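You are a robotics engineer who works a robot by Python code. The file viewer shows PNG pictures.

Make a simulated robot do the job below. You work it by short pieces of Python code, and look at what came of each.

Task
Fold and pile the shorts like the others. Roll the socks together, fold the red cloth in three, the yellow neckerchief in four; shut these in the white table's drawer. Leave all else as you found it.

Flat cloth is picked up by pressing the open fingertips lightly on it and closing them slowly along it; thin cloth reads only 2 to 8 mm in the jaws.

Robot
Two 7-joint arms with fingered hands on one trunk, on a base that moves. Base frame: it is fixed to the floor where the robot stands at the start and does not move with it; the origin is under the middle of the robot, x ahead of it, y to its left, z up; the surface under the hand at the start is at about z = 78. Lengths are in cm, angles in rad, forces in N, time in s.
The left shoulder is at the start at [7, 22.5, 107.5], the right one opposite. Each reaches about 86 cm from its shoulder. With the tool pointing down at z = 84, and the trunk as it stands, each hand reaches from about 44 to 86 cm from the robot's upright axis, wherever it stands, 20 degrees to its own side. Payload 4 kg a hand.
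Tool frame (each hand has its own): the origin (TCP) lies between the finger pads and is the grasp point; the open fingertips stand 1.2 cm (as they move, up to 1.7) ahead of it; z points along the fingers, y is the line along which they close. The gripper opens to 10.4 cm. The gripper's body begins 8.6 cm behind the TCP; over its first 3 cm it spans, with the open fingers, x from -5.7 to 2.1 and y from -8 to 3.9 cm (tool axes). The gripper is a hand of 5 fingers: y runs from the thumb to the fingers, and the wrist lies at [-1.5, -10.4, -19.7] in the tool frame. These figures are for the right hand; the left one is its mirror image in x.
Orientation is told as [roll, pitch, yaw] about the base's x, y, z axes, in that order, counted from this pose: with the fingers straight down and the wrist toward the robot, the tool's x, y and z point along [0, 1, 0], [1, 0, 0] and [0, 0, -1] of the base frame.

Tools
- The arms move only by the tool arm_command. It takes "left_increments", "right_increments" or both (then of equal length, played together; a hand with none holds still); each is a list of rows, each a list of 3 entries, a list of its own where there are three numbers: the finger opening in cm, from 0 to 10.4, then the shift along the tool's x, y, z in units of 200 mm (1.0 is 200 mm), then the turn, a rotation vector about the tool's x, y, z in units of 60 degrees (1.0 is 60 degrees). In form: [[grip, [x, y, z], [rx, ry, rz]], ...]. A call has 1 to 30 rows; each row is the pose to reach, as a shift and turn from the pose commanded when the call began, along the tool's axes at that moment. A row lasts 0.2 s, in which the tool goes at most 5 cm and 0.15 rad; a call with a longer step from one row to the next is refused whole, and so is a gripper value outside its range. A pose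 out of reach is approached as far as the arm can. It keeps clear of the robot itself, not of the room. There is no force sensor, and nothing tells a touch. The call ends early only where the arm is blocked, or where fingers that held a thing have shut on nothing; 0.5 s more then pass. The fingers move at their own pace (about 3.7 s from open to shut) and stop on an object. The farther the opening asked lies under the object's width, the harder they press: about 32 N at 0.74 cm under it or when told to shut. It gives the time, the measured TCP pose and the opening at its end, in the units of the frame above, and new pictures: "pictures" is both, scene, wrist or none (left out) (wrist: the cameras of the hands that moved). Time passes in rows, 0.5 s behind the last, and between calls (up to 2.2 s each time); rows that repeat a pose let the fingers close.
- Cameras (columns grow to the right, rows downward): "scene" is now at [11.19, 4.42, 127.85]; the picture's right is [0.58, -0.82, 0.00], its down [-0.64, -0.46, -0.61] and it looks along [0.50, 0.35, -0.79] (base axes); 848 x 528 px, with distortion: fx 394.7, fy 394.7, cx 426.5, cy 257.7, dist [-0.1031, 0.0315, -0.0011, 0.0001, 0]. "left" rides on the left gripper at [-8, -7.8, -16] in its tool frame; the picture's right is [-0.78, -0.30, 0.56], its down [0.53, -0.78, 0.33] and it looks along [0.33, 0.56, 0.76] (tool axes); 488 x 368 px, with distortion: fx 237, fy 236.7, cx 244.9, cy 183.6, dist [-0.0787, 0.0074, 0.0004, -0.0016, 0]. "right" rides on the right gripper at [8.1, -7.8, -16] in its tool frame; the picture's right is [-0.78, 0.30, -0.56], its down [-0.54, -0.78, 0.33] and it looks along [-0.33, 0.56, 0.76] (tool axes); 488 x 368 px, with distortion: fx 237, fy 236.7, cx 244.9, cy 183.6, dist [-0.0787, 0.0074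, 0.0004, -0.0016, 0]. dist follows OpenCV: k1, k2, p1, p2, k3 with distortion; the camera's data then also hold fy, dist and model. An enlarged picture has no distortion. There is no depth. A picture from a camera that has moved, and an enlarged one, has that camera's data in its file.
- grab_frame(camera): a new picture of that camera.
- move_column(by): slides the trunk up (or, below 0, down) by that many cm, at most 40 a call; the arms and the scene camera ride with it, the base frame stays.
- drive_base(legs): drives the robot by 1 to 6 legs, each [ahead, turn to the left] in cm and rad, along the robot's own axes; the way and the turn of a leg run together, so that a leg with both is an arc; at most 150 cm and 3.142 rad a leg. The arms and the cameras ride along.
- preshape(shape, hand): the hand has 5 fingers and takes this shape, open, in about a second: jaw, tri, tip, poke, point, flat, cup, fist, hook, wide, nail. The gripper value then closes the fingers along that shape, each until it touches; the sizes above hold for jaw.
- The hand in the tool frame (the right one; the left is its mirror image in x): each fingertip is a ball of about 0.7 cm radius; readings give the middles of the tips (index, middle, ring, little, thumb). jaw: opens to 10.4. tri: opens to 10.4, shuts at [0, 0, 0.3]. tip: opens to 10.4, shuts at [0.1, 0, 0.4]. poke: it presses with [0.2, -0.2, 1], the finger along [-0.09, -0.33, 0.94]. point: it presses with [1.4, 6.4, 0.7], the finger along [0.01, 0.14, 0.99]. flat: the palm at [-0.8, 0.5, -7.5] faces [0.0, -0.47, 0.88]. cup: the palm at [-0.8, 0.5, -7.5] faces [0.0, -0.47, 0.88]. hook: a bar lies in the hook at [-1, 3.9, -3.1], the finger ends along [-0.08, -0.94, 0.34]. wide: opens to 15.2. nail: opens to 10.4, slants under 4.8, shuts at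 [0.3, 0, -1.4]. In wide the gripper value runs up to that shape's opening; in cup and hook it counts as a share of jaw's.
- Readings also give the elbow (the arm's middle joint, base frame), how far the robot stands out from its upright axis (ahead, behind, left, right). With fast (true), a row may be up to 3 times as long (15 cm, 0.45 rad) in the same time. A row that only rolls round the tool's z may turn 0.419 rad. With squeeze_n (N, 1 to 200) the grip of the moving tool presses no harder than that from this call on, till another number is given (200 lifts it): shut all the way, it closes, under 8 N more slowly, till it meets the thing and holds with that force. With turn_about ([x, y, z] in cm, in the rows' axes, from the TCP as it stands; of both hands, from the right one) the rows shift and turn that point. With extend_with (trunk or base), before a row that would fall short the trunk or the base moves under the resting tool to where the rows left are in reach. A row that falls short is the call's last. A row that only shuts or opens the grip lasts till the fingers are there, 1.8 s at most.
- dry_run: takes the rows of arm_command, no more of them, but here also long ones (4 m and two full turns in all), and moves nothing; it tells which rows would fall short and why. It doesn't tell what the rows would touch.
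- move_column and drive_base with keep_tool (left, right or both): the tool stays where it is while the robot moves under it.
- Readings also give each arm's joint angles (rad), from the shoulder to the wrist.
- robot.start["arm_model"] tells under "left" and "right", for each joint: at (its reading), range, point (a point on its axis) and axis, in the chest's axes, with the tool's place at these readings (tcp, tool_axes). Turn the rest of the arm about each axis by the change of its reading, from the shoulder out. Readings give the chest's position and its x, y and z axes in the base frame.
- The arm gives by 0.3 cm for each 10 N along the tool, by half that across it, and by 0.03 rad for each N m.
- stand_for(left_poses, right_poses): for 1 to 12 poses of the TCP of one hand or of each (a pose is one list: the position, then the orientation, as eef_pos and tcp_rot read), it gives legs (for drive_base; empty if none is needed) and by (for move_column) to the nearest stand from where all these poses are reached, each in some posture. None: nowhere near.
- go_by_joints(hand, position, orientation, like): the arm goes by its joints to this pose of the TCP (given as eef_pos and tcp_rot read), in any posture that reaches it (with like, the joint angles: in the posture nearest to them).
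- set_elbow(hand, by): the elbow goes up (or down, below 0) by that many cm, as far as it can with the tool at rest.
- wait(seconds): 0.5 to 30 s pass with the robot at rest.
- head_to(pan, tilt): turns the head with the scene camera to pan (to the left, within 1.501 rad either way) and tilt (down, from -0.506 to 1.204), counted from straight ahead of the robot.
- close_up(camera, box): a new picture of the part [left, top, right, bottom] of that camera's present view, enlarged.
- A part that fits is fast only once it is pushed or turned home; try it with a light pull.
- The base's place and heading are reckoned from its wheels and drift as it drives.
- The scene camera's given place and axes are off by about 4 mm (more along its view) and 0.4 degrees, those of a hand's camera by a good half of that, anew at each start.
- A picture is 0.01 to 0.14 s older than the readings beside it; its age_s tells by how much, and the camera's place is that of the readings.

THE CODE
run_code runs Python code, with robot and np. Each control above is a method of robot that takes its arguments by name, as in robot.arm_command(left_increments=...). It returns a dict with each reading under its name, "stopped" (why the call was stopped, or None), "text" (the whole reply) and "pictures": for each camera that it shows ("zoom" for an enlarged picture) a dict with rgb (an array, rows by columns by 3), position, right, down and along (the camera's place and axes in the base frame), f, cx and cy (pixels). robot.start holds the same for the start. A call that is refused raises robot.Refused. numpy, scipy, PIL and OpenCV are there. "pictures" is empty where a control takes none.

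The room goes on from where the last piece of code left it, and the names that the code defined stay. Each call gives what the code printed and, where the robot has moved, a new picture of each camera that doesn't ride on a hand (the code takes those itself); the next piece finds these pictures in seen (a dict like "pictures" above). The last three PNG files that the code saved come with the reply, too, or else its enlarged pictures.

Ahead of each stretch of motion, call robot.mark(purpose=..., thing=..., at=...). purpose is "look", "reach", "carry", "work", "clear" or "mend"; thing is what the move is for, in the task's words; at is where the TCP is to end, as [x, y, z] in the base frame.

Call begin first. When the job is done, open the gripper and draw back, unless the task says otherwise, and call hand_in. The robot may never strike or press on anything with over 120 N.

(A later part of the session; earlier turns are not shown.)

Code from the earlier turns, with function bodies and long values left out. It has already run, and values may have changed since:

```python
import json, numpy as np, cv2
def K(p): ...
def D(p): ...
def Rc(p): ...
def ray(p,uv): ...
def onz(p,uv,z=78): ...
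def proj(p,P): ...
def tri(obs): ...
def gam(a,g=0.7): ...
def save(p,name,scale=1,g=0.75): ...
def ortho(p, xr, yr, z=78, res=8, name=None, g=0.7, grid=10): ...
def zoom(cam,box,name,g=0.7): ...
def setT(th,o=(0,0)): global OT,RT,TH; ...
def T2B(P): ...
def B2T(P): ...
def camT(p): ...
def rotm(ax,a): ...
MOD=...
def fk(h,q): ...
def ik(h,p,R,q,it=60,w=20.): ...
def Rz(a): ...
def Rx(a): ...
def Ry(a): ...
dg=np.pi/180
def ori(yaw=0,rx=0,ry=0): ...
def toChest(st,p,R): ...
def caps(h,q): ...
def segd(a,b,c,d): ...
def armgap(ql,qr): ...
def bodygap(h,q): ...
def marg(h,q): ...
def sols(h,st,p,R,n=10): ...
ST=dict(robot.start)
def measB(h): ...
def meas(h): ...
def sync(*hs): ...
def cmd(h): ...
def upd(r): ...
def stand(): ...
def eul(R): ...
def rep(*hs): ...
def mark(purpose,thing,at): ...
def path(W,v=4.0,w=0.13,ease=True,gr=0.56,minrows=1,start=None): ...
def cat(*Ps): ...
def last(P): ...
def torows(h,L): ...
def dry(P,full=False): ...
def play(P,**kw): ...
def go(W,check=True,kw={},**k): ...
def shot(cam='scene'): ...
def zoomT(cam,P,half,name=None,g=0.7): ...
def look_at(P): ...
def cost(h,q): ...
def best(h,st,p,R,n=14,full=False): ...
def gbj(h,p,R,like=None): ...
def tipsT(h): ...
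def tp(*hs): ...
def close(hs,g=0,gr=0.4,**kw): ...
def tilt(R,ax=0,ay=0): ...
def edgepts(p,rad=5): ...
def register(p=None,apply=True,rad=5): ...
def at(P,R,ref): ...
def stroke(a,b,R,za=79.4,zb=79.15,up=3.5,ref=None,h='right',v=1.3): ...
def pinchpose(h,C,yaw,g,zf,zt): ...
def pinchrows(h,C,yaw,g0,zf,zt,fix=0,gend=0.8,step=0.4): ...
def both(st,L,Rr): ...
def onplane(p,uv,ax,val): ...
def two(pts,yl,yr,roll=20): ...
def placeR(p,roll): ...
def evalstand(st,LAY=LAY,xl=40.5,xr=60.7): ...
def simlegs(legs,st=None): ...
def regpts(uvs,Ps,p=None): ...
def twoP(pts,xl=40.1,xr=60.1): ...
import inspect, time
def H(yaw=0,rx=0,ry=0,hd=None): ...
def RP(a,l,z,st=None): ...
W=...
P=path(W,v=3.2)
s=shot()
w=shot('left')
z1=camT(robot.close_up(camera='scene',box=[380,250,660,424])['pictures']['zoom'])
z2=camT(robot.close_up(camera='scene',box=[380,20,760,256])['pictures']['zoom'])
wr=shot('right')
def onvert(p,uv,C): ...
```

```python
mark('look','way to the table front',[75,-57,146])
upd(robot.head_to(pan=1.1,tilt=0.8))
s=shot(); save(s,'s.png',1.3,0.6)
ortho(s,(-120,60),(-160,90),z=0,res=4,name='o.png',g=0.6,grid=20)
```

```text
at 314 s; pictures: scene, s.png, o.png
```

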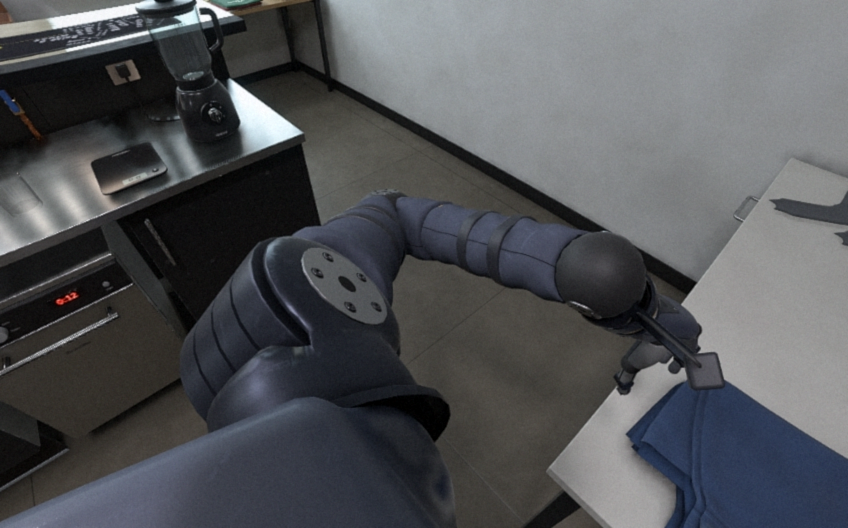

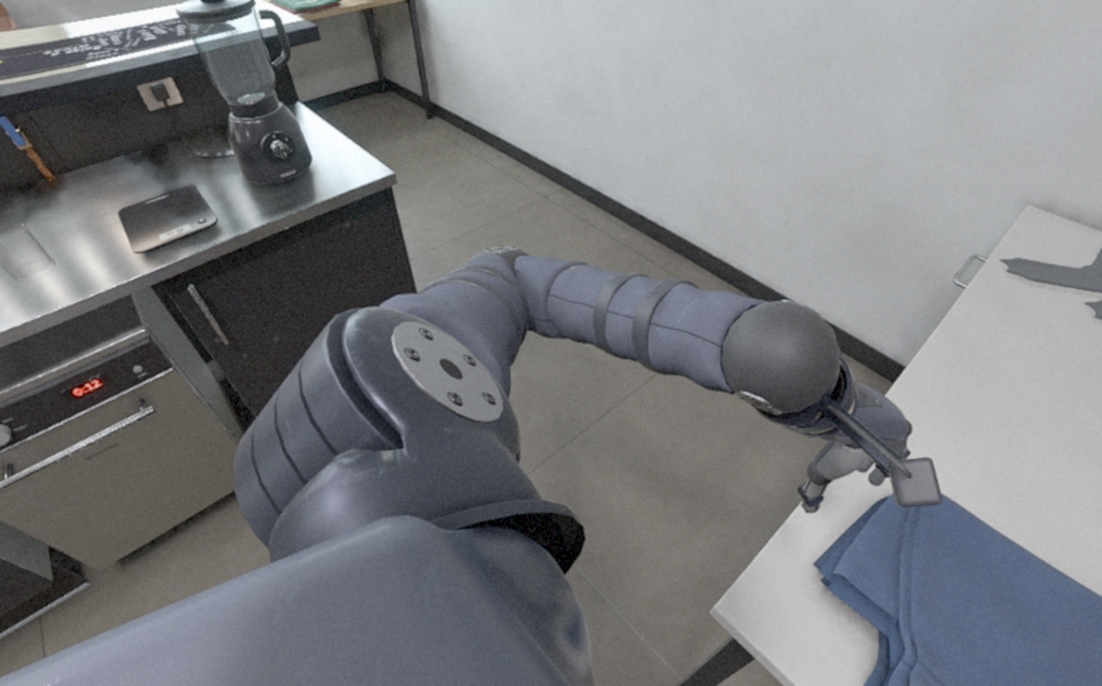

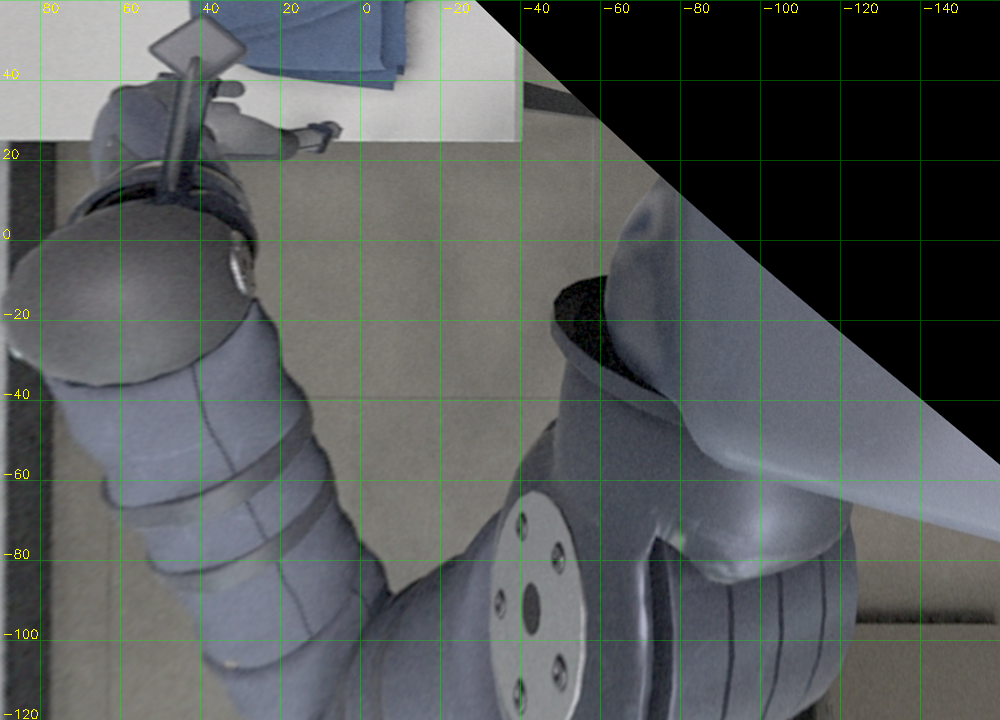

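```python
legs=[[0,92*dg],[98,-77*dg],[19,0],[12,-70*dg]]
e=simlegs(legs)
st2=(e[0],e[1],e[2],124)
mark('carry','red cloth',RP(54,-20,152,st2))
P=path({'right':[(RP(54,-20,152),H(5,0,-85))]},v=3)
r=dry(P); assert 'every row' in r['text']
play(P); rep('right')
upd(robot.head_to(pan=0.0,tilt=0.7))
r=upd(robot.drive_base(legs=legs)); sync(); print(stand(), ST['right_finger_gap'])
s=shot(); save(s,'s.png',1.3,0.6)
```

```text
-> 31.0 -106.9 167.1
  -> -25.7 -35.9 90.1
  -> -25.7 -16.9 90.1
  -> -19.3 -7.7 20.1
dry(7 rows): every row is in reach
right fingertips at the last pose, as now bent (base frame): [[87.6, -34.7, 153.0], [89.2, -34.6, 153.3], [90.9, -35.0, 152.8], [92.3, -36.2, 153.2], [88.4, -35.3, 152.4]]
right at [ 64.22 -59.87 151.96] yaw,rx,ry [ 22.8  74.2 -71.4] err [ 0.05 -0.04 -0.04] 0.004 gap 0.51 q [1.78, 0.98, -1.07, 2.2, 0.09, -1.13, 1.2]
stand (np.float64(30.95), np.float64(-106.88), np.float64(75.12), np.float64(124.08)) t 316.2
(np.float64(-15.01), np.float64(-3.94), np.float64(22.52), np.float64(124.08)) 0.27
at 332 s; pictures: scene, s.png
```

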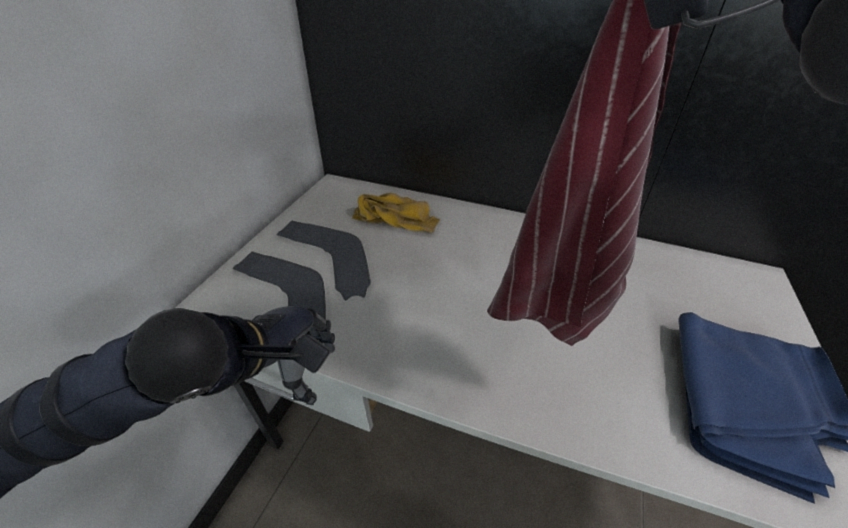

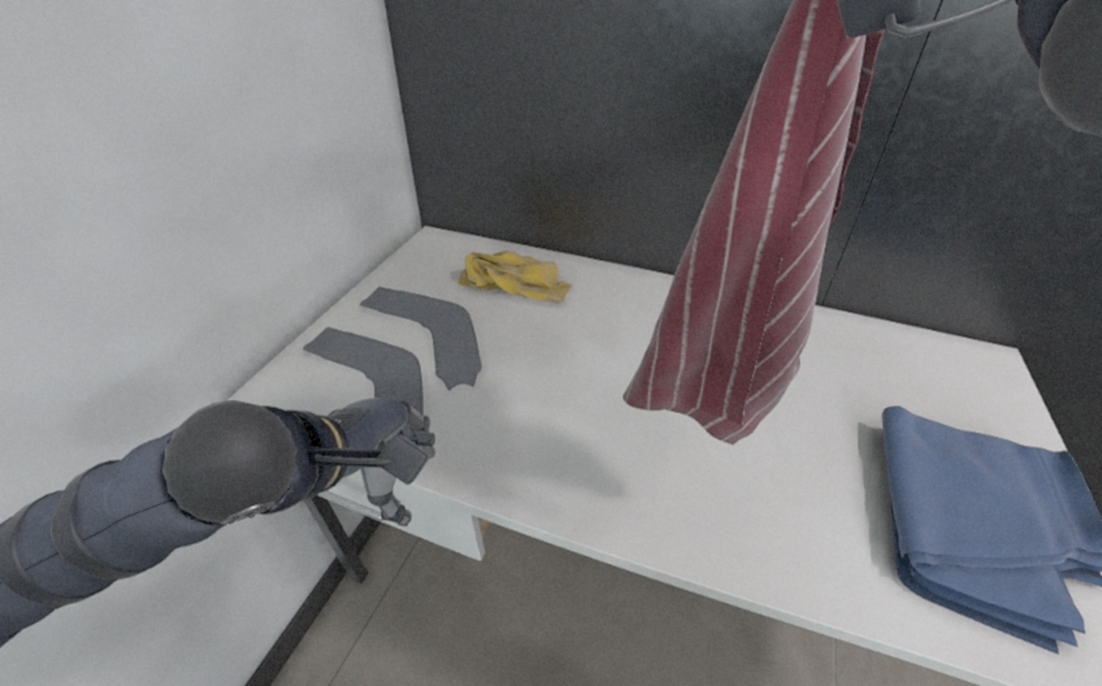

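```python
print(onz(s,np.array([[425,226],[1018,348]])/1.3).round(1))
raw=robot.grab_frame(camera='scene')['pictures']['scene']
regpts(np.array([[425,226],[1018,348]])/1.3,[(99.3,74.3),(99.3,-70.7)],camT(raw))
register(camT(raw),rad=5); register(camT(raw),rad=2.5)
s=camT(raw); rep()
ortho(s,(15,105),(-75,80),res=7,name='o.png',g=0.6)
```

```text
[[102.2  83.8  78. ]
 [106.2 -61.2  78. ]]
turned -1.57 shift [-4.89 -9.47]
reg dX,dY,deg [ 0.11 -0.22] 0.13 {'near': (10, -0.64), 'far': (53, 0.05), 'right': (17, 0.07), 'left': (38, -0.12)}
reg dX,dY,deg [0.01 0.01] 0.01 {'near': (17, -0.64), 'far': (52, 0.06), 'right': (17, 0.08), 'left': (45, -0.12)}
left at [ 14.49  18.4  101.94] yaw,rx,ry [16.4 -7.9 -6. ] err [0. 0. 0.] 0.0 gap 5.81 q [0.72, 0.89, -0.79, 2.47, 0.68, -1.56, 1.16]
right at [ 37.44  -9.63 151.93] yaw,rx,ry [  6.7  20.9 -84.6] err [0. 0. 0.] 0.0 gap 0.27 q [1.77, 0.98, -1.07, 2.2, 0.09, -1.13, 1.19]
stand (np.float64(-20.14), np.float64(-10.36), np.float64(21.09), np.float64(124.08)) t 332.2
at 335 s; pictures: o.png
```

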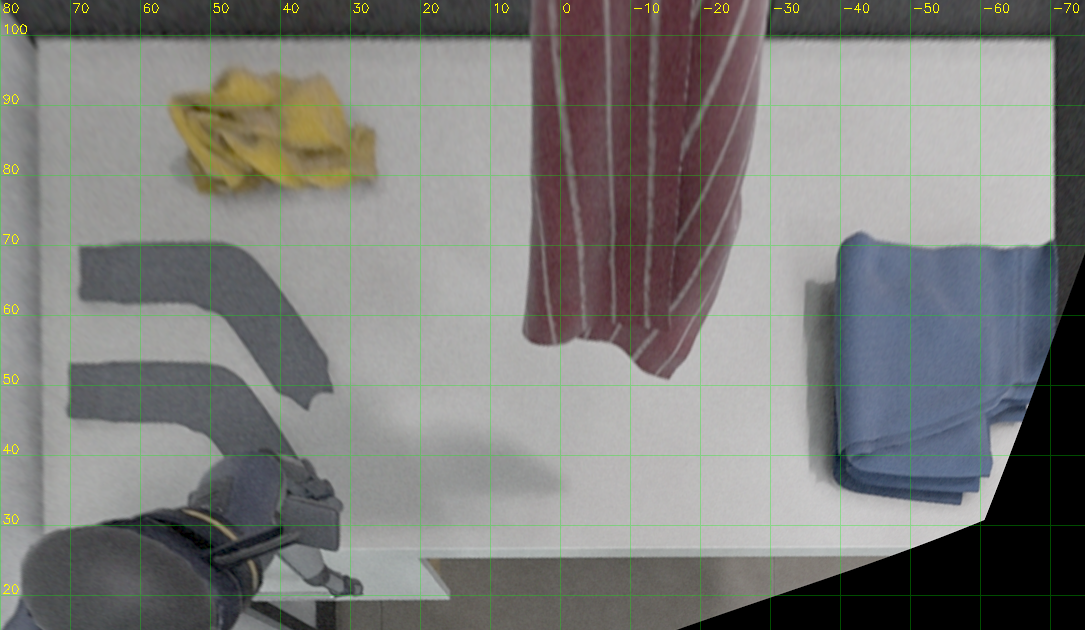

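```python
W={'right':[([56,-17,148],H(0,0,-85)),([69,-22,139],H(-5,0,-85)),([60,-17.5,120],H(-10,0,-70)),([41,-9,96],H(-15,0,-42)),([27.5,-3,82.5],H(-15,0,-22)),([25.5,-2,80.3],H(-15,0,-18))],
   'left':[([17,22,102],None),([19,27,102],None),([20,30,102],None),None,None,None]}
P=path(W,v=3.6); r=dry(P)
print(both(stand(),(np.array([20,30,102.]),cmd('left')[1]),(np.array([25.5,-2,80.3]),H(-15,0,-18))))
print(B2T(ST['left_elbow']))
```

```text
dry(34 rows): every row is in reach
left fingertips at the last pose, as now bent (base frame): [[28.6, 50.6, 102.0], [27.7, 52.0, 101.7], [26.8, 53.4, 101.8], [26.2, 54.9, 102.8], [21.9, 47.1, 101.5]]
right fingertips at the last pose, as now bent (base frame): [[39.6, 21.0, 80.2], [40.9, 19.3, 80.1], [40.6, 17.4, 80.1], [41.1, 16.0, 81.3], [39.8, 19.7, 80.8]]
(0.39, 23.6, 7.6)
[-16.12838892  41.79857258 108.6       ]
at 337 s; pictures: scene
```

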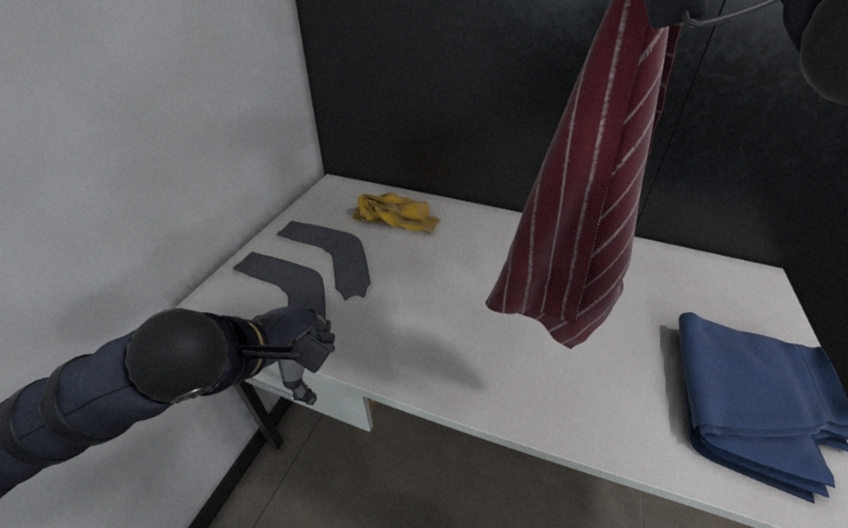

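```python
mark('carry','red cloth',[25.5,-2,80.3])
play(P); rep()
s=shot(); save(s,'s.png',1.3,0.6)
ortho(s,(15,90),(-45,25),res=11,name='o.png',g=0.6)
w=shot('right'); save(w,'w.png',1.8,0.6)
```

```text
left at [ 19.92  29.95 102.08] yaw,rx,ry [16.4 -7.9 -6. ] err [-0.08 -0.05  0.08] 0.0 gap 5.81 q [0.73, 1.04, -0.68, 2.13, 0.9, -1.27, 0.83]
right at [25.43 -1.99 80.28] yaw,rx,ry [  5.    6.4 -17. ] err [-0.07  0.01 -0.02] 0.003 gap 0.27 q [0.27, 0.45, -1.1, 1.95, -0.49, -1.44, 1.47]
stand (np.float64(-20.15), np.float64(-10.36), np.float64(21.09), np.float64(124.12)) t 345.6
at 346 s; pictures: scene, s.png, o.png, w.png
```

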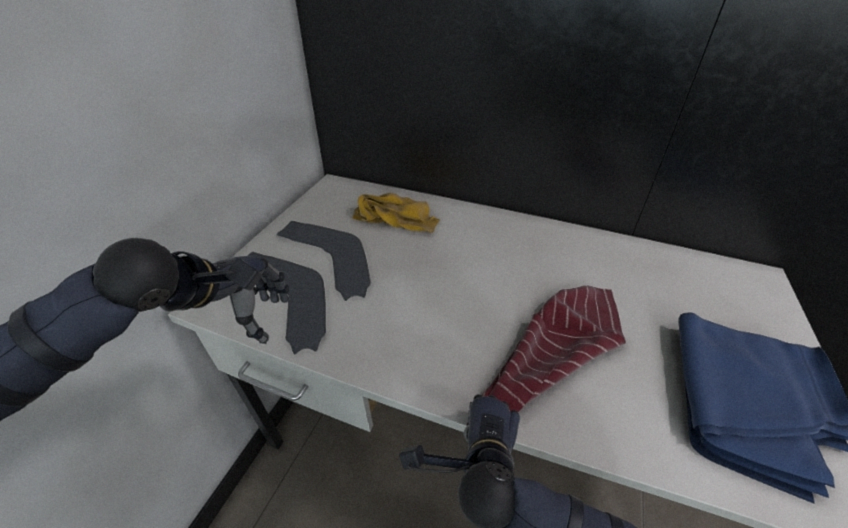

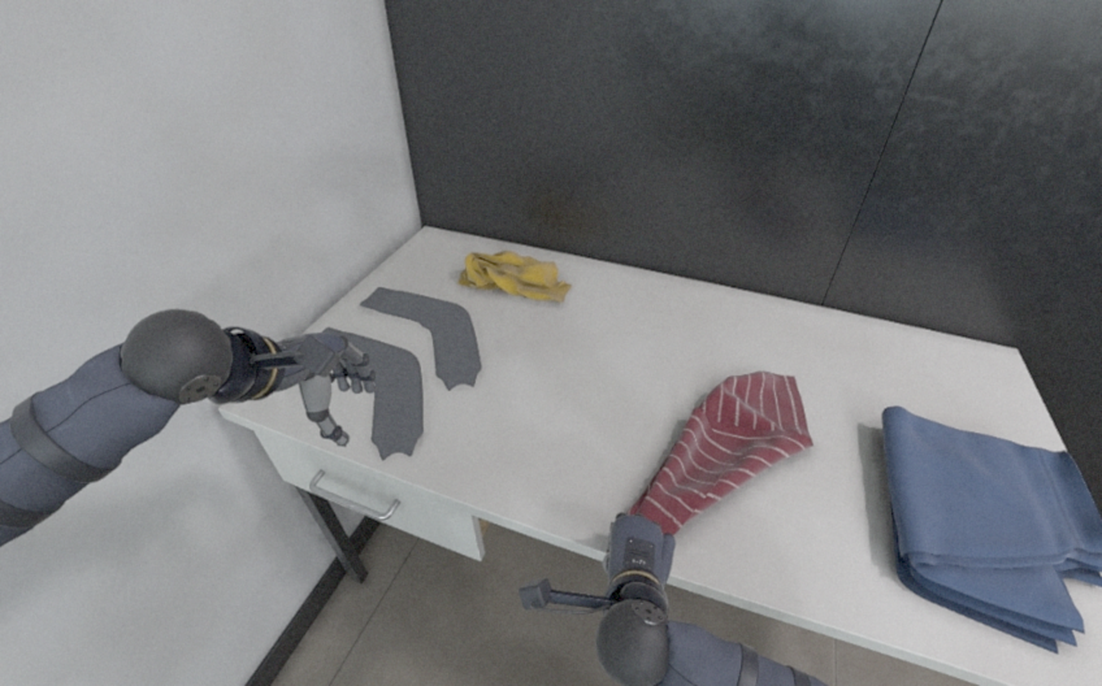

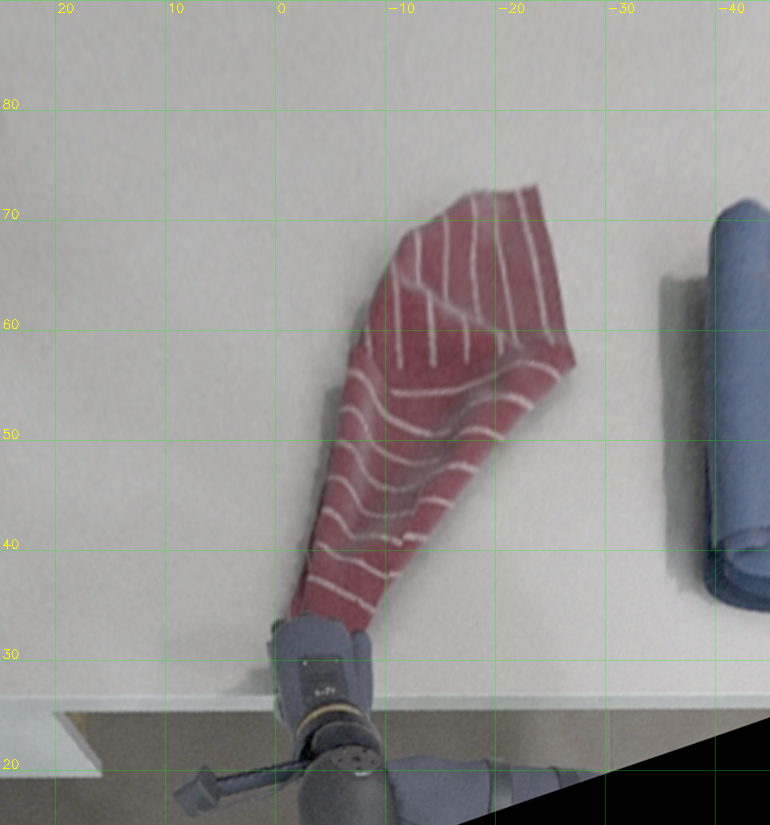

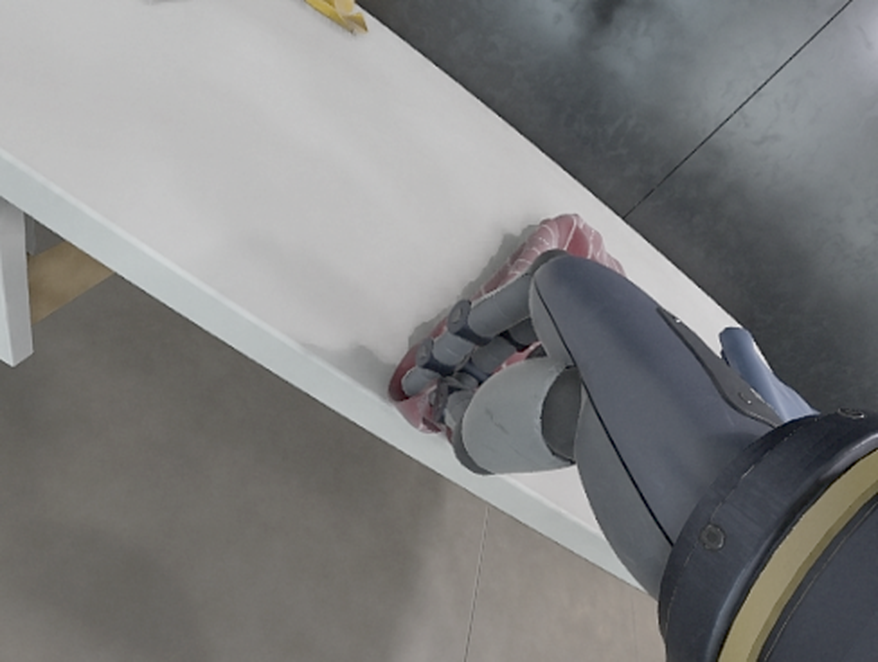

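```python
z=zoomT('scene',[52,-13,79],90,'z1.png',0.6)
ortho(z,(28,78),(-32,4),z=79,res=18,name='o.png',g=0.6,grid=5)
zz=zoomT('right',[26,-2,79],60,'z2.png',0.6)
```

```text
at 346 s; pictures: z1.png, o.png, z2.png
```

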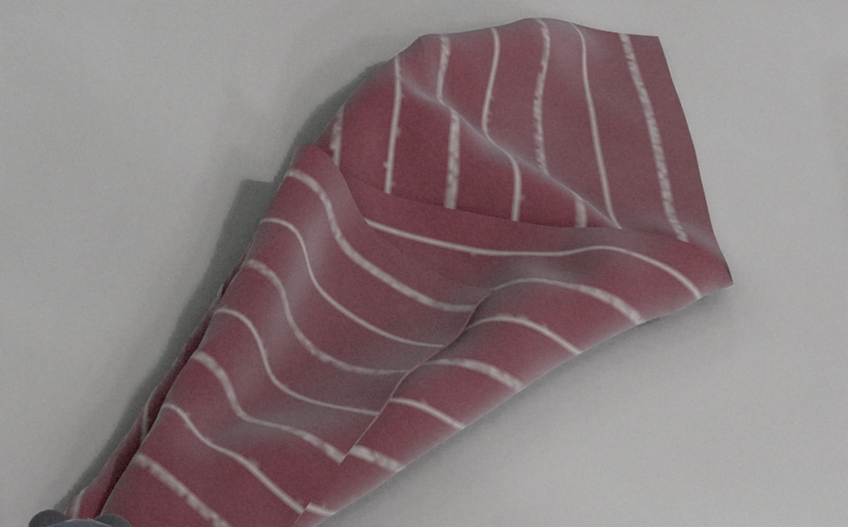

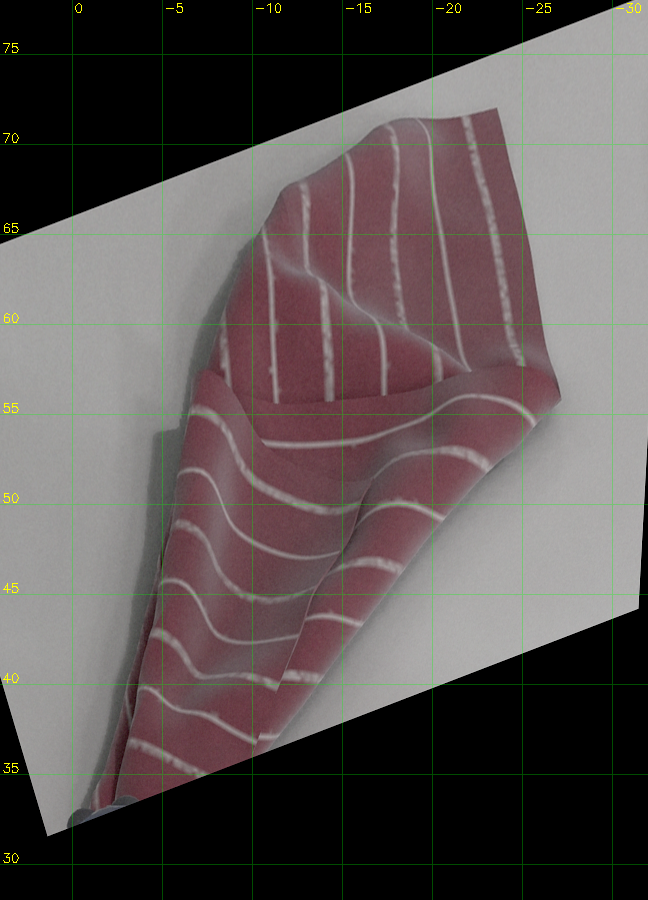

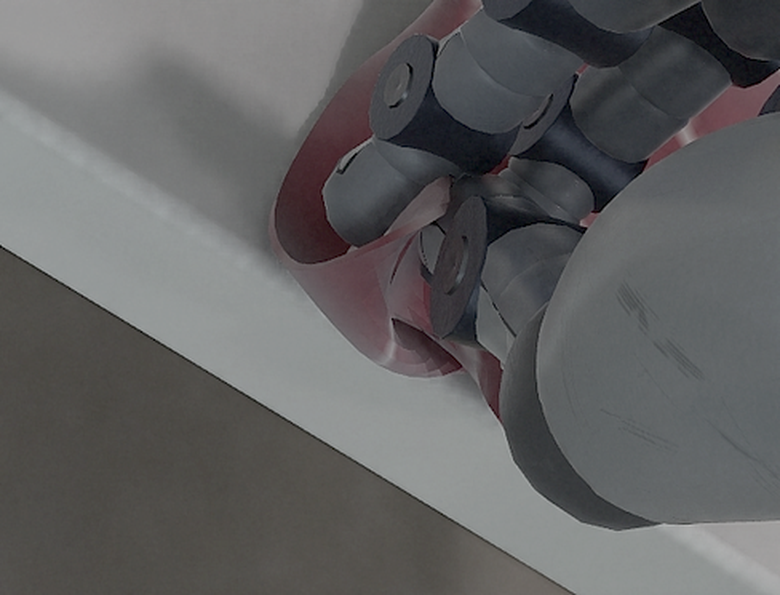

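```python
R=cmd('right')[1]
mark('clear','red cloth',[24,-6,98])
P=path({'right':[([23.2,-1.2,80.0],R,0)]},v=1.5)
P2=path({'right':[([22.0,-1.2,80.3],R,2.6)]},start=last(P),ease=False)
P3=path({'right':[([21.5,-1.5,85],R,4),([24,-6,98],H(0,0,-15),5)]},start=last(P2))
play(cat(P,P2,P3)); rep('right')
s=shot(); save(s,'s.png',1.3,0.6)
z=zoomT('scene',[50,52,78],100,'z1.png',0.55)
zz=zoomT('right',[26,-2,78],70,'z2.png',0.6)
```

```text
right at [24.03 -6.02 98.01] yaw,rx,ry [ 20.7   5.2 -13.7] err [ 0.03 -0.02  0.01] 0.008 gap 4.91 q [0.45, 0.59, -0.88, 2.48, -0.02, -1.76, 1.0]
stand (np.float64(-20.12), np.float64(-10.35), np.float64(21.09), np.float64(124.1)) t 349.1
at 349 s; pictures: scene, s.png, z1.png, z2.png
```

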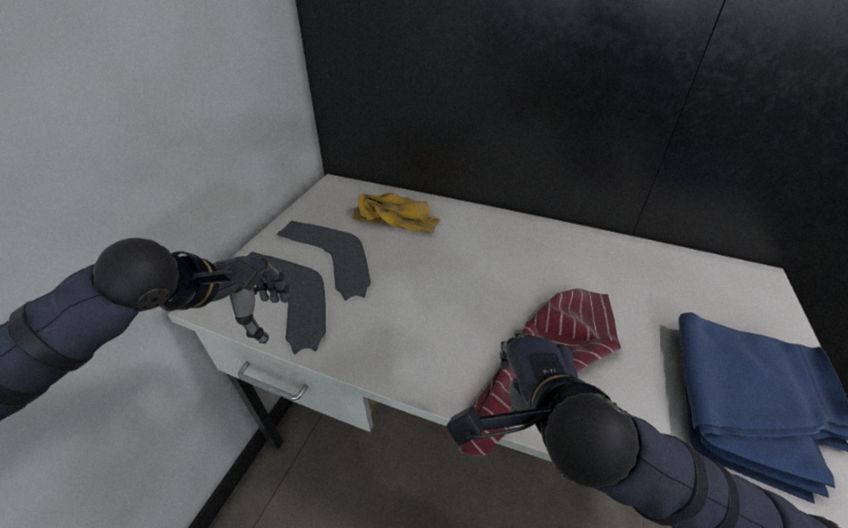

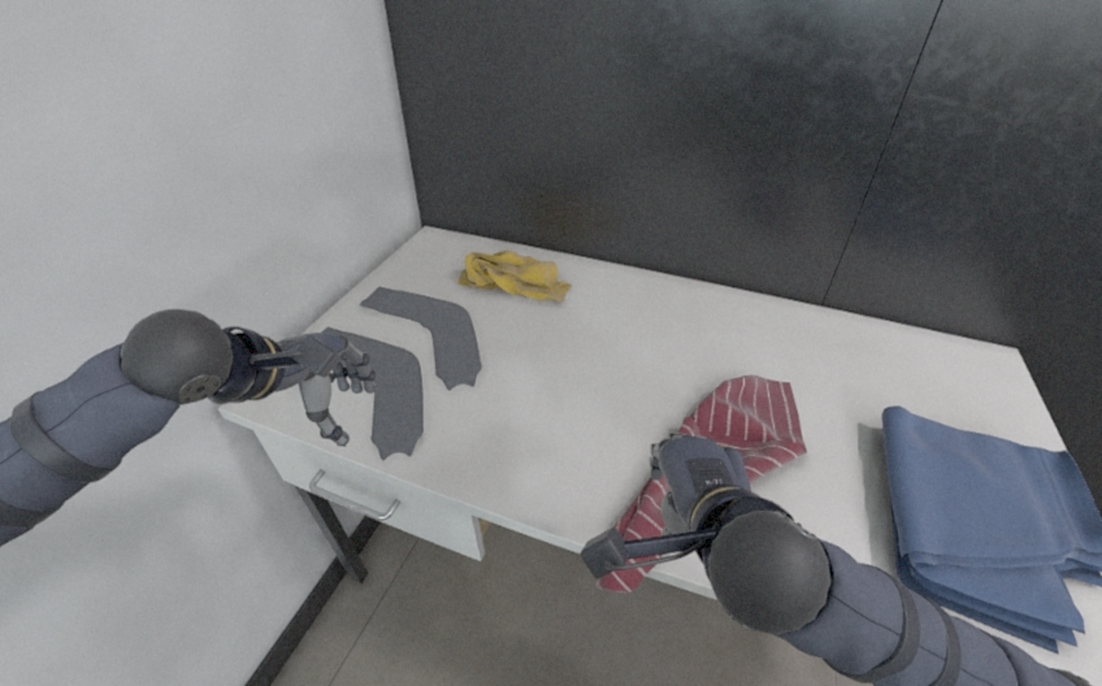

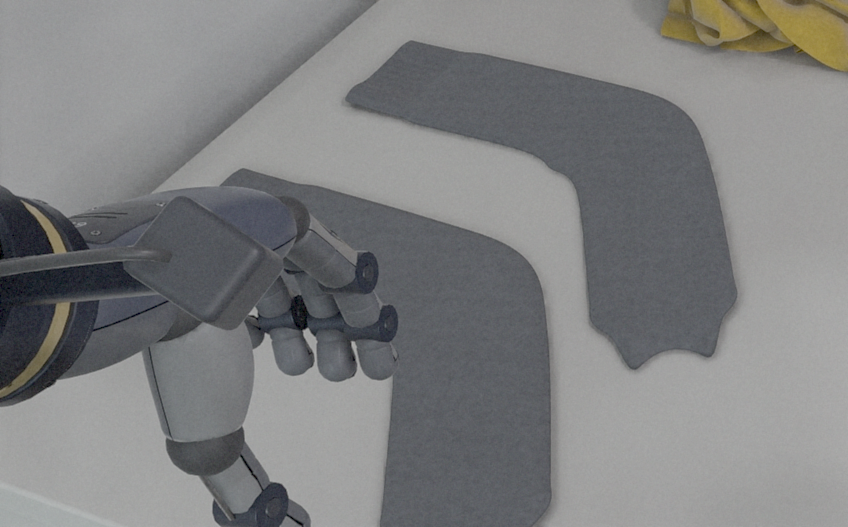

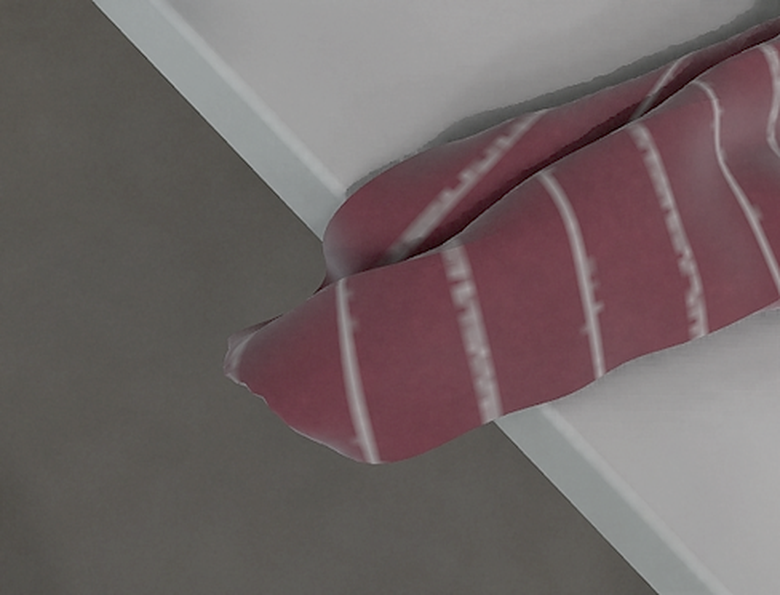

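```python
z=zoomT('scene',[47,50,78],125)
ortho(z,(24,76),(28,76),z=78.2,res=16,name='o.png',g=0.55,grid=5)
w=shot('left'); save(w,'w.png',1.8,0.6)
ortho(w,(24,76),(28,76),z=78.2,res=14,name='o2.png',g=0.55,grid=5)
```

```text
at 349 s; pictures: o.png, w.png, o2.png
```

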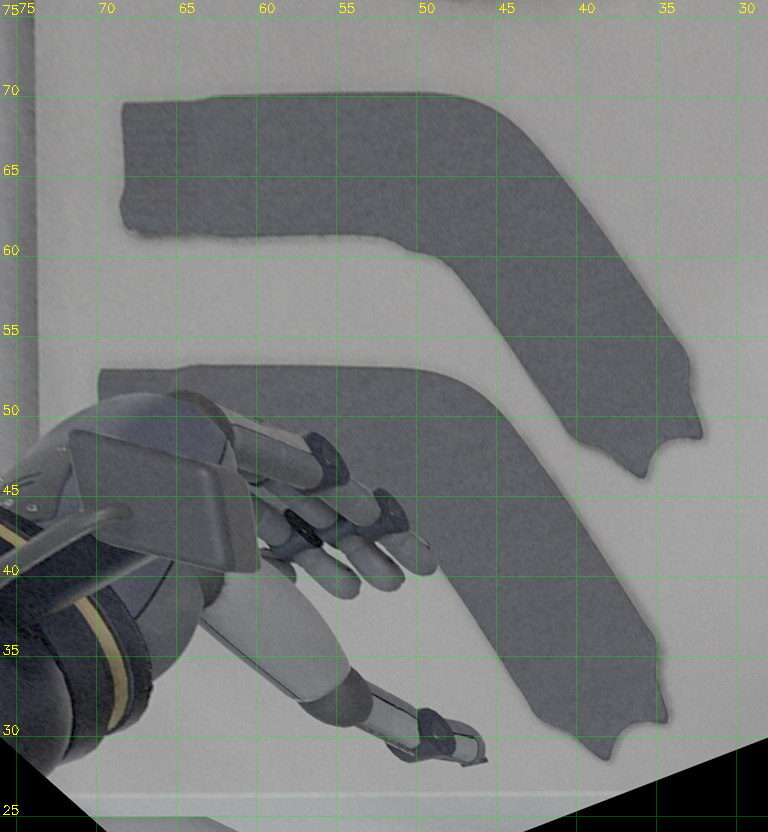

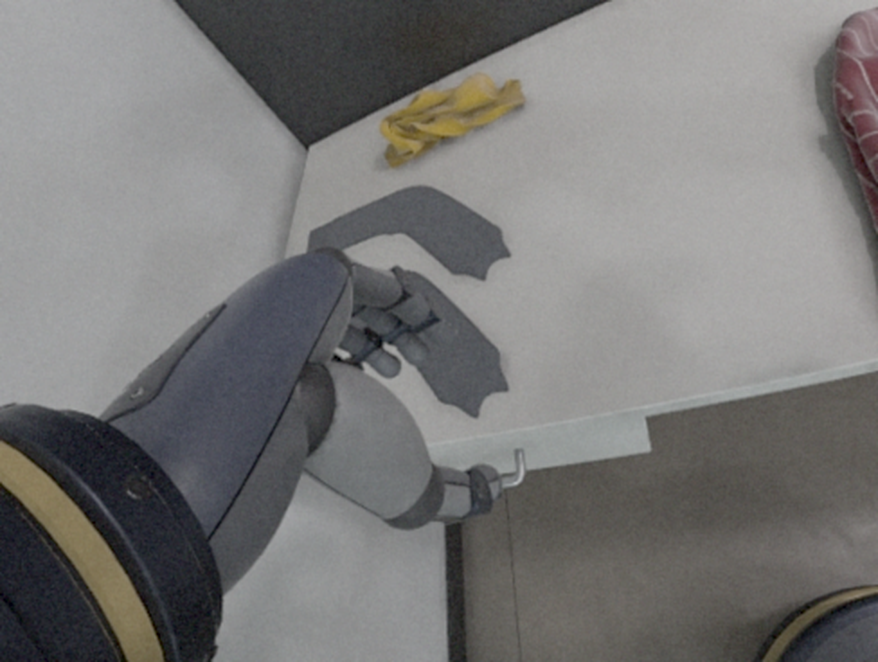

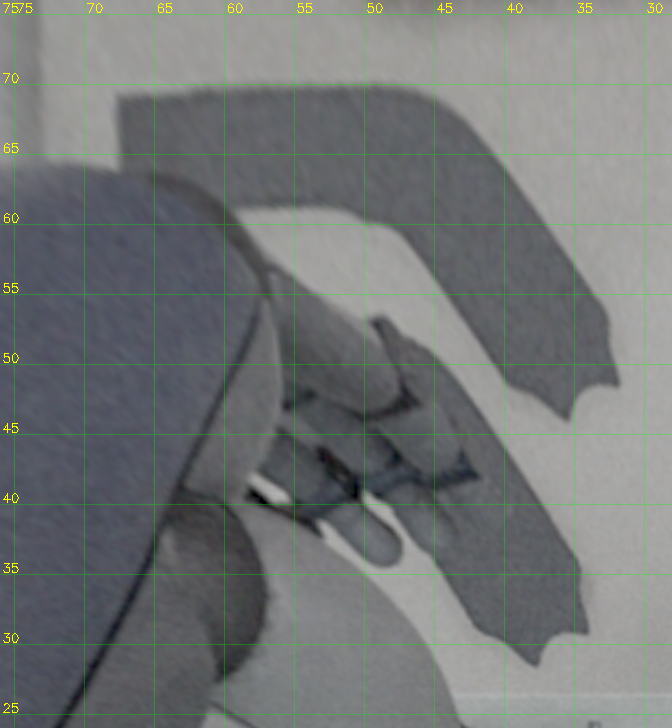

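```python
print(MOD['left']['lim'].round(2).tolist()); print(MOD['right']['lim'].round(2).tolist())
def PR(phi,pitch,roll=0): return Rz(phi*dg)@ori(0,roll,pitch)
def track(h,st,poses,q0=None):
    if q0 is None:
        m=len(poses)//2; qm=best(h,st,*poses[m],n=8,full=True)
        if qm is None: return None
    else: m=0; qm=np.array(q0)
    out={}
    for rng in (range(m,len(poses)),range(m,-1,-1)):
        q=qm
        for i in rng:
            q,e=ik(h,*toChest(st,*poses[i]),q); out[i]=(q,e)
    return [out[i] for i in range(len(poses))]
t0=time.time()
pit=list(range(-50,81,10))
for zc in (124,):
  st=(-0.8,0.1,36,zc)
  for h in('right','left'):
    for yaw in (-90,-60,-30,0,30,60,90,120):
        row=[]
        for pos in ([48,18,80],[52,35,80]):
            T=track(h,st,[(np.array(pos,float),PR(yaw,p)) for p in pit])
            if T is None: row.append(None); continue
            ok=[p for p,(q,e) in zip(pit,T) if e<0.1 and bodygap(h,q)>2]
            row.append((min(ok),max(ok)) if ok else None)
        print(zc,h,'yaw',yaw,row)
print(time.time()-t0)
```

```text
[[-1.15, 2.97], [-0.4, 2.57], [-2.57, 2.57], [0.03, 2.51], [-2.86, 2.86], [-2.01, 2.01], [-3.0, 3.0]]
[[-1.15, 2.97], [-0.4, 2.57], [-2.57, 2.57], [0.03, 2.51], [-2.86, 2.86], [-2.01, 2.01], [-3.0, 3.0]]
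124 right yaw -90 [(-20, 80), None]
124 right yaw -60 [(-30, 80), (20, 80)]
124 right yaw -30 [(-40, 80), (0, 50)]
124 right yaw 0 [(-50, 80), (-50, 30)]
124 right yaw 30 [(-50, 70), (-50, 30)]
124 right yaw 60 [(-50, 60), (-50, 20)]
124 right yaw 90 [(-50, 70), (-50, 20)]
124 right yaw 120 [(-50, 80), (-20, 20)]
124 left yaw -90 [(-10, 30), None]
124 left yaw -60 [(-50, 30), None]
124 left yaw -30 [(-50, 30), (-50, 10)]
124 left yaw 0 [(-50, 30), (-50, 20)]
124 left yaw 30 [(-50, 30), (-50, 20)]
124 left yaw 60 [(-30, 50), (-50, 20)]
124 left yaw 90 [(10, 80), (0, 30)]
124 left yaw 120 [(20, 80), None]
4.502290487289429
at 349 s; pictures: none, as the robot has not moved
```

```python
def u(a): return np.array([np.cos(a*dg),np.sin(a*dg)])
toeF=np.array([47.5,34.2]); heelF=np.array([65.7,48.5]); off=np.array([-17.3,1.9])
def elb(h,st,q):
    P=fk(h,q)[2][3]; return (Rz(st[2]*dg)@P+[st[0],st[1],st[3]]).round(0)
for st in [(0,2,36,118),(2,3,36,118),(2,3,36,122),(0,5,30,118)]:
  rot=30; toeT=np.array([47,9.])
  def M(p): return toeT+Rz(rot*dg)[:2,:2]@(np.array(p)-toeF)
  print(st,'heel',M(heelF).round(1),'cuff',M([65.7,68.3]).round(1))
  V=lambda xy,yaw,z=79.1:(np.r_[xy,z],ori(yaw))
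  print(' slide',best('right',st,*V([60.5,43.5],35),n=6)[1:] if best('right',st,*V([60.5,43.5],35),n=6) else None, best('right',st,*V(M([60.5,43.5]),35+rot),n=6)[1:])
  pr=toeF+5*u(35.5); pl=np.array([65.7,60.5])
  print(' pinch',both(st,V(pl+off,0),V(pr+off,35)),' place',both(st,V(M(pl),rot),V(M(pr),35+rot)))
  for s_,ph in ((toeT,65),(toeT+12*u(65),65),(M(heelF),92),(M([65.7,60]),120)):
    T=track('right',st,[(np.r_[s_,80.],PR(ph,p)) for p in pit])
    ok=[p for p,(q,e) in zip(pit,T) if e<0.1 and bodygap('right',q)>2] if T else []
    print('   ',s_.round(0),ph,(min(ok),max(ok)) if ok else None)
  b=best('right',st,*V([81,28],30),n=6); print(' yellow',b and b[1:])
```

```text
(0, 2, 36, 118) heel [55.6 30.5] cuff [45.7 47.6]
 slide (0.39, 24.9) (0.8, 26.6)
 pinch (0.41, 5.0, 18.1)  place (0.46, 13.3, 21.4)
    [47.  9.] 65 (-50, 80)
    [52. 20.] 65 (-50, 60)
    [56. 30.] 92 (-50, 40)
    [50. 40.] 120 (-40, 20)
 yellow None
(2, 3, 36, 118) heel [55.6 30.5] cuff [45.7 47.6]
 slide (0.38, 22.6) (0.72, 26.2)
 pinch (0.39, 5.5, 17.0)  place (0.39, 13.3, 21.2)
    [47.  9.] 65 (-50, 80)
    [52. 20.] 65 (-50, 70)
    [56. 30.] 92 (-50, 50)
    [50. 40.] 120 (-50, 30)
 yellow (0.13, 27.9)
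(2, 3, 36, 122) heel [55.6 30.5] cuff [45.7 47.6]
 slide (0.37, 22.9) (0.8, 23.5)
 pinch (0.4, 5.9, 14.6)  place (0.48, 13.3, 20.0)
    [47.  9.] 65 (-50, 80)
    [52. 20.] 65 (-50, 70)
    [56. 30.] 92 (-50, 40)
    [50. 40.] 120 (-40, 30)
 yellow None
(0, 5, 30, 118) heel [55.6 30.5] cuff [45.7 47.6]
 slide (0.32, 23.6) (0.78, 23.6)
 pinch (0.42, 7.4, 18.3)  place (0.49, 13.3, 21.3)
    [47.  9.] 65 (-50, 80)
    [52. 20.] 65 (-50, 60)
    [56. 30.] 92 (-50, 40)
    [50. 40.] 120 (-40, 20)
 yellow None
at 349 s; pictures: none, as the robot has not moved
```

```python
mark('reach','socks',[60.5,43.5,84])
upd(robot.drive_base(legs=[[26,17*dg]])); upd(robot.move_column(by=-5)); sync()
raw=robot.grab_frame(camera='scene')['pictures']['scene']
register(camT(raw),rad=4); register(camT(raw),rad=2); s=camT(raw); rep()
save(s,'s.png',1.3,0.6)
ortho(s,(20,102),(-10,76),z=78.2,res=10,name='o.png',g=0.55,grid=10)
```

```text
reg dX,dY,deg [0.12 0.1 ] 0.73 {'near': (6, 0.01), 'far': (51, 0.02), 'right': (0, 9.0), 'left': (41, -0.02)}
reg dX,dY,deg [-0.01 -0.  ] -0.01 {'near': (12, -0.13), 'far': (50, -0.0), 'right': (0, 9.0), 'left': (42, -0.01)}
left at [29.33 52.72 97.18] yaw,rx,ry [33.2 -5.9 -8. ] err [0. 0. 0.] 0.0 gap 5.81 q [0.73, 1.04, -0.67, 2.13, 0.9, -1.27, 0.83]
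right at [43.69 19.46 93.05] yaw,rx,ry [ 37.1   9.4 -11.9] err [0. 0. 0.] 0.0 gap 4.91 q [0.45, 0.59, -0.88, 2.48, -0.03, -1.75, 1.01]
stand (np.float64(2.69), np.float64(2.51), np.float64(37.94), np.float64(119.09)) t 352.6
at 353 s; pictures: scene, s.png, o.png
```

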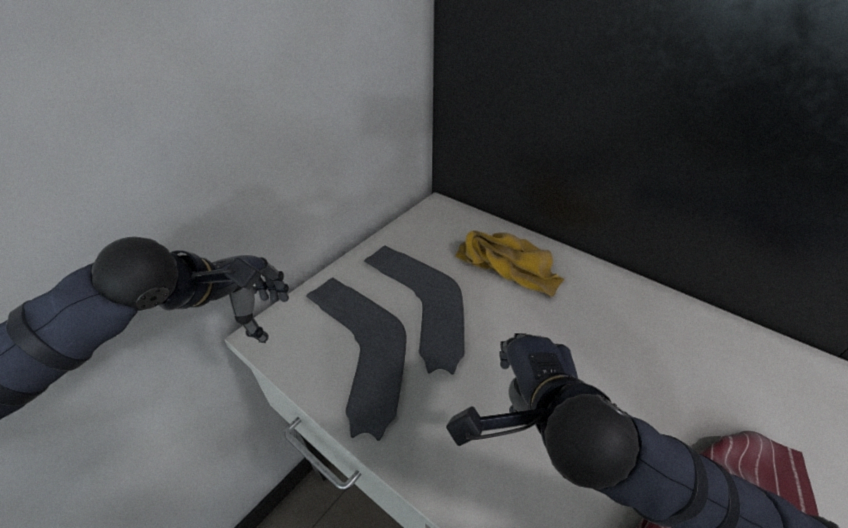

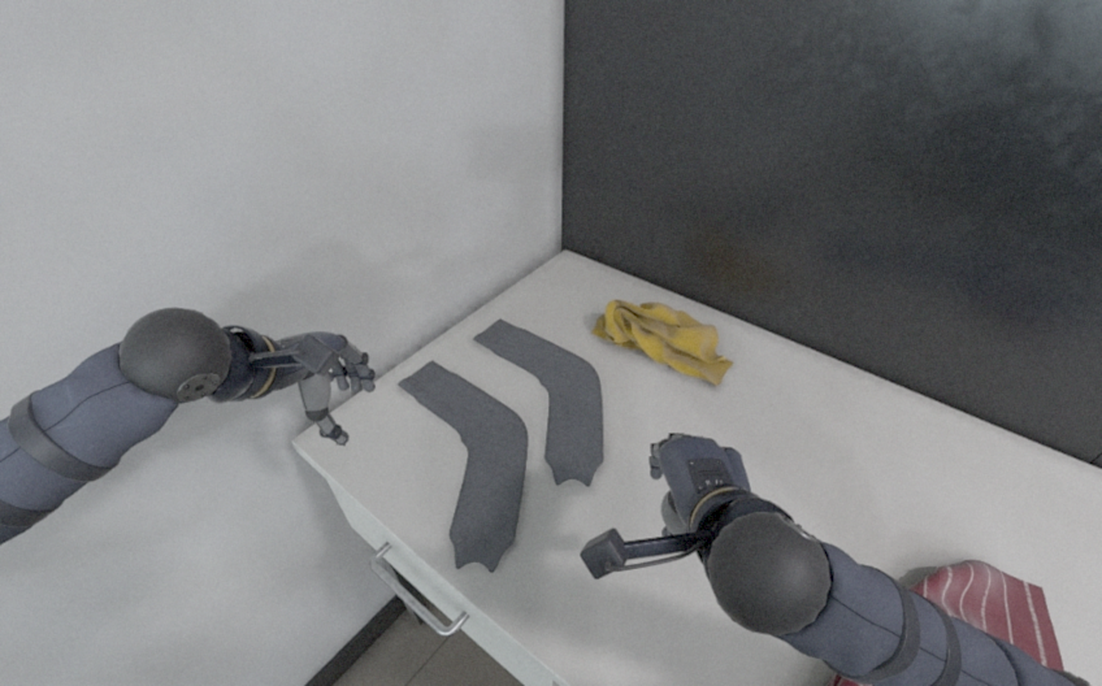

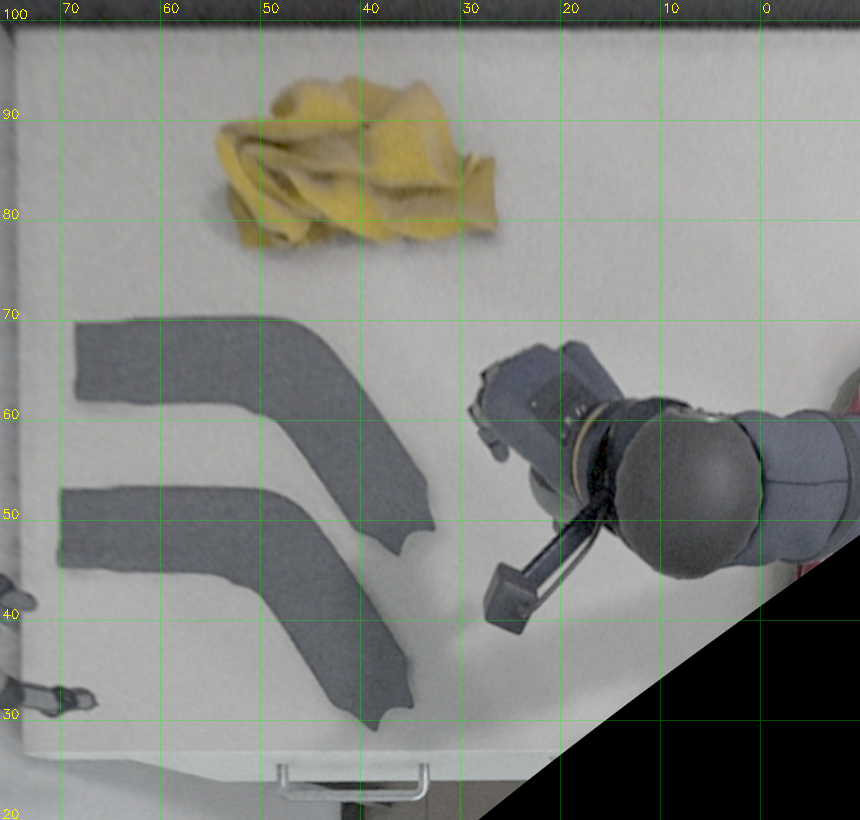

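```python
C0=np.array([60.3,44.8]); d=np.array([-3.0,-22.5])
p0,R0_,g=pinchpose('right',C0,35.5,7,78.0,78.0)
p1=p0+np.r_[d,0]
print(p0, both(stand(),(np.r_[np.array([66,60.7])+d,79.5],ori(0)),(np.r_[toeF+5*u(35.5)+d,79.5],ori(35))))
Pa=path({'right':[(p0+[-4,-5,7],R0_,6.5),(p0+[0,0,1.5],R0_,7)]})
Pb=path({'right':[(p0,R0_,7)]},v=0.8,start=last(Pa),ease=False)
Pc=path({'right':[(p0+[0,-10,0],R0_,7),(p1,R0_,7)]},v=2.2,start=last(Pb))
Pd=path({'right':[(p1+[0,0,3],R0_,7),([42,31,92],ori(35),5)]},start=last(Pc))
r=dry(cat(Pa,Pb,Pc,Pd)); assert 'every row' in r['text']
mark('reach','socks',p0); play(cat(Pa,Pb)); rep('right')
mark('work','socks',p1); play(Pc); rep('right')
s=shot(); ortho(s,(20,82),(-5,76),z=78.2,res=10,name='o.png',g=0.55,grid=10)
w=shot('right'); save(w,'w.png',1.8,0.6)
```

```text
[60.3        44.8        79.02524528] (0.23, 13.6, 18.4)
dry(35 rows): every row is in reach
right fingertips at the last pose, as now bent (base frame): [[48.1, 58.4, 91.6], [49.4, 57.3, 91.6], [50.7, 56.3, 91.9], [52.0, 55.4, 93.2], [44.4, 53.1, 91.7]]
right at [60.32 44.79 79.12] yaw,rx,ry [35.5  0.1 -0.6] err [ 0.02 -0.01  0.09] 0.005 gap 6.9 q [0.97, -0.03, -0.93, 0.78, 0.26, -1.04, 0.8]
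stand (np.float64(2.67), np.float64(2.53), np.float64(37.94), np.float64(119.05)) t 355.6
right at [57.3  22.33 79.25] yaw,rx,ry [35.5  0.3 -0.7] err [-0.    0.03  0.22] 0.003 gap 6.98 q [0.54, 0.62, -0.83, 1.81, 0.3, -1.28, 0.9]
stand (np.float64(2.67), np.float64(2.54), np.float64(37.94), np.float64(119.09)) t 358.7
at 359 s; pictures: scene, o.png, w.png
```

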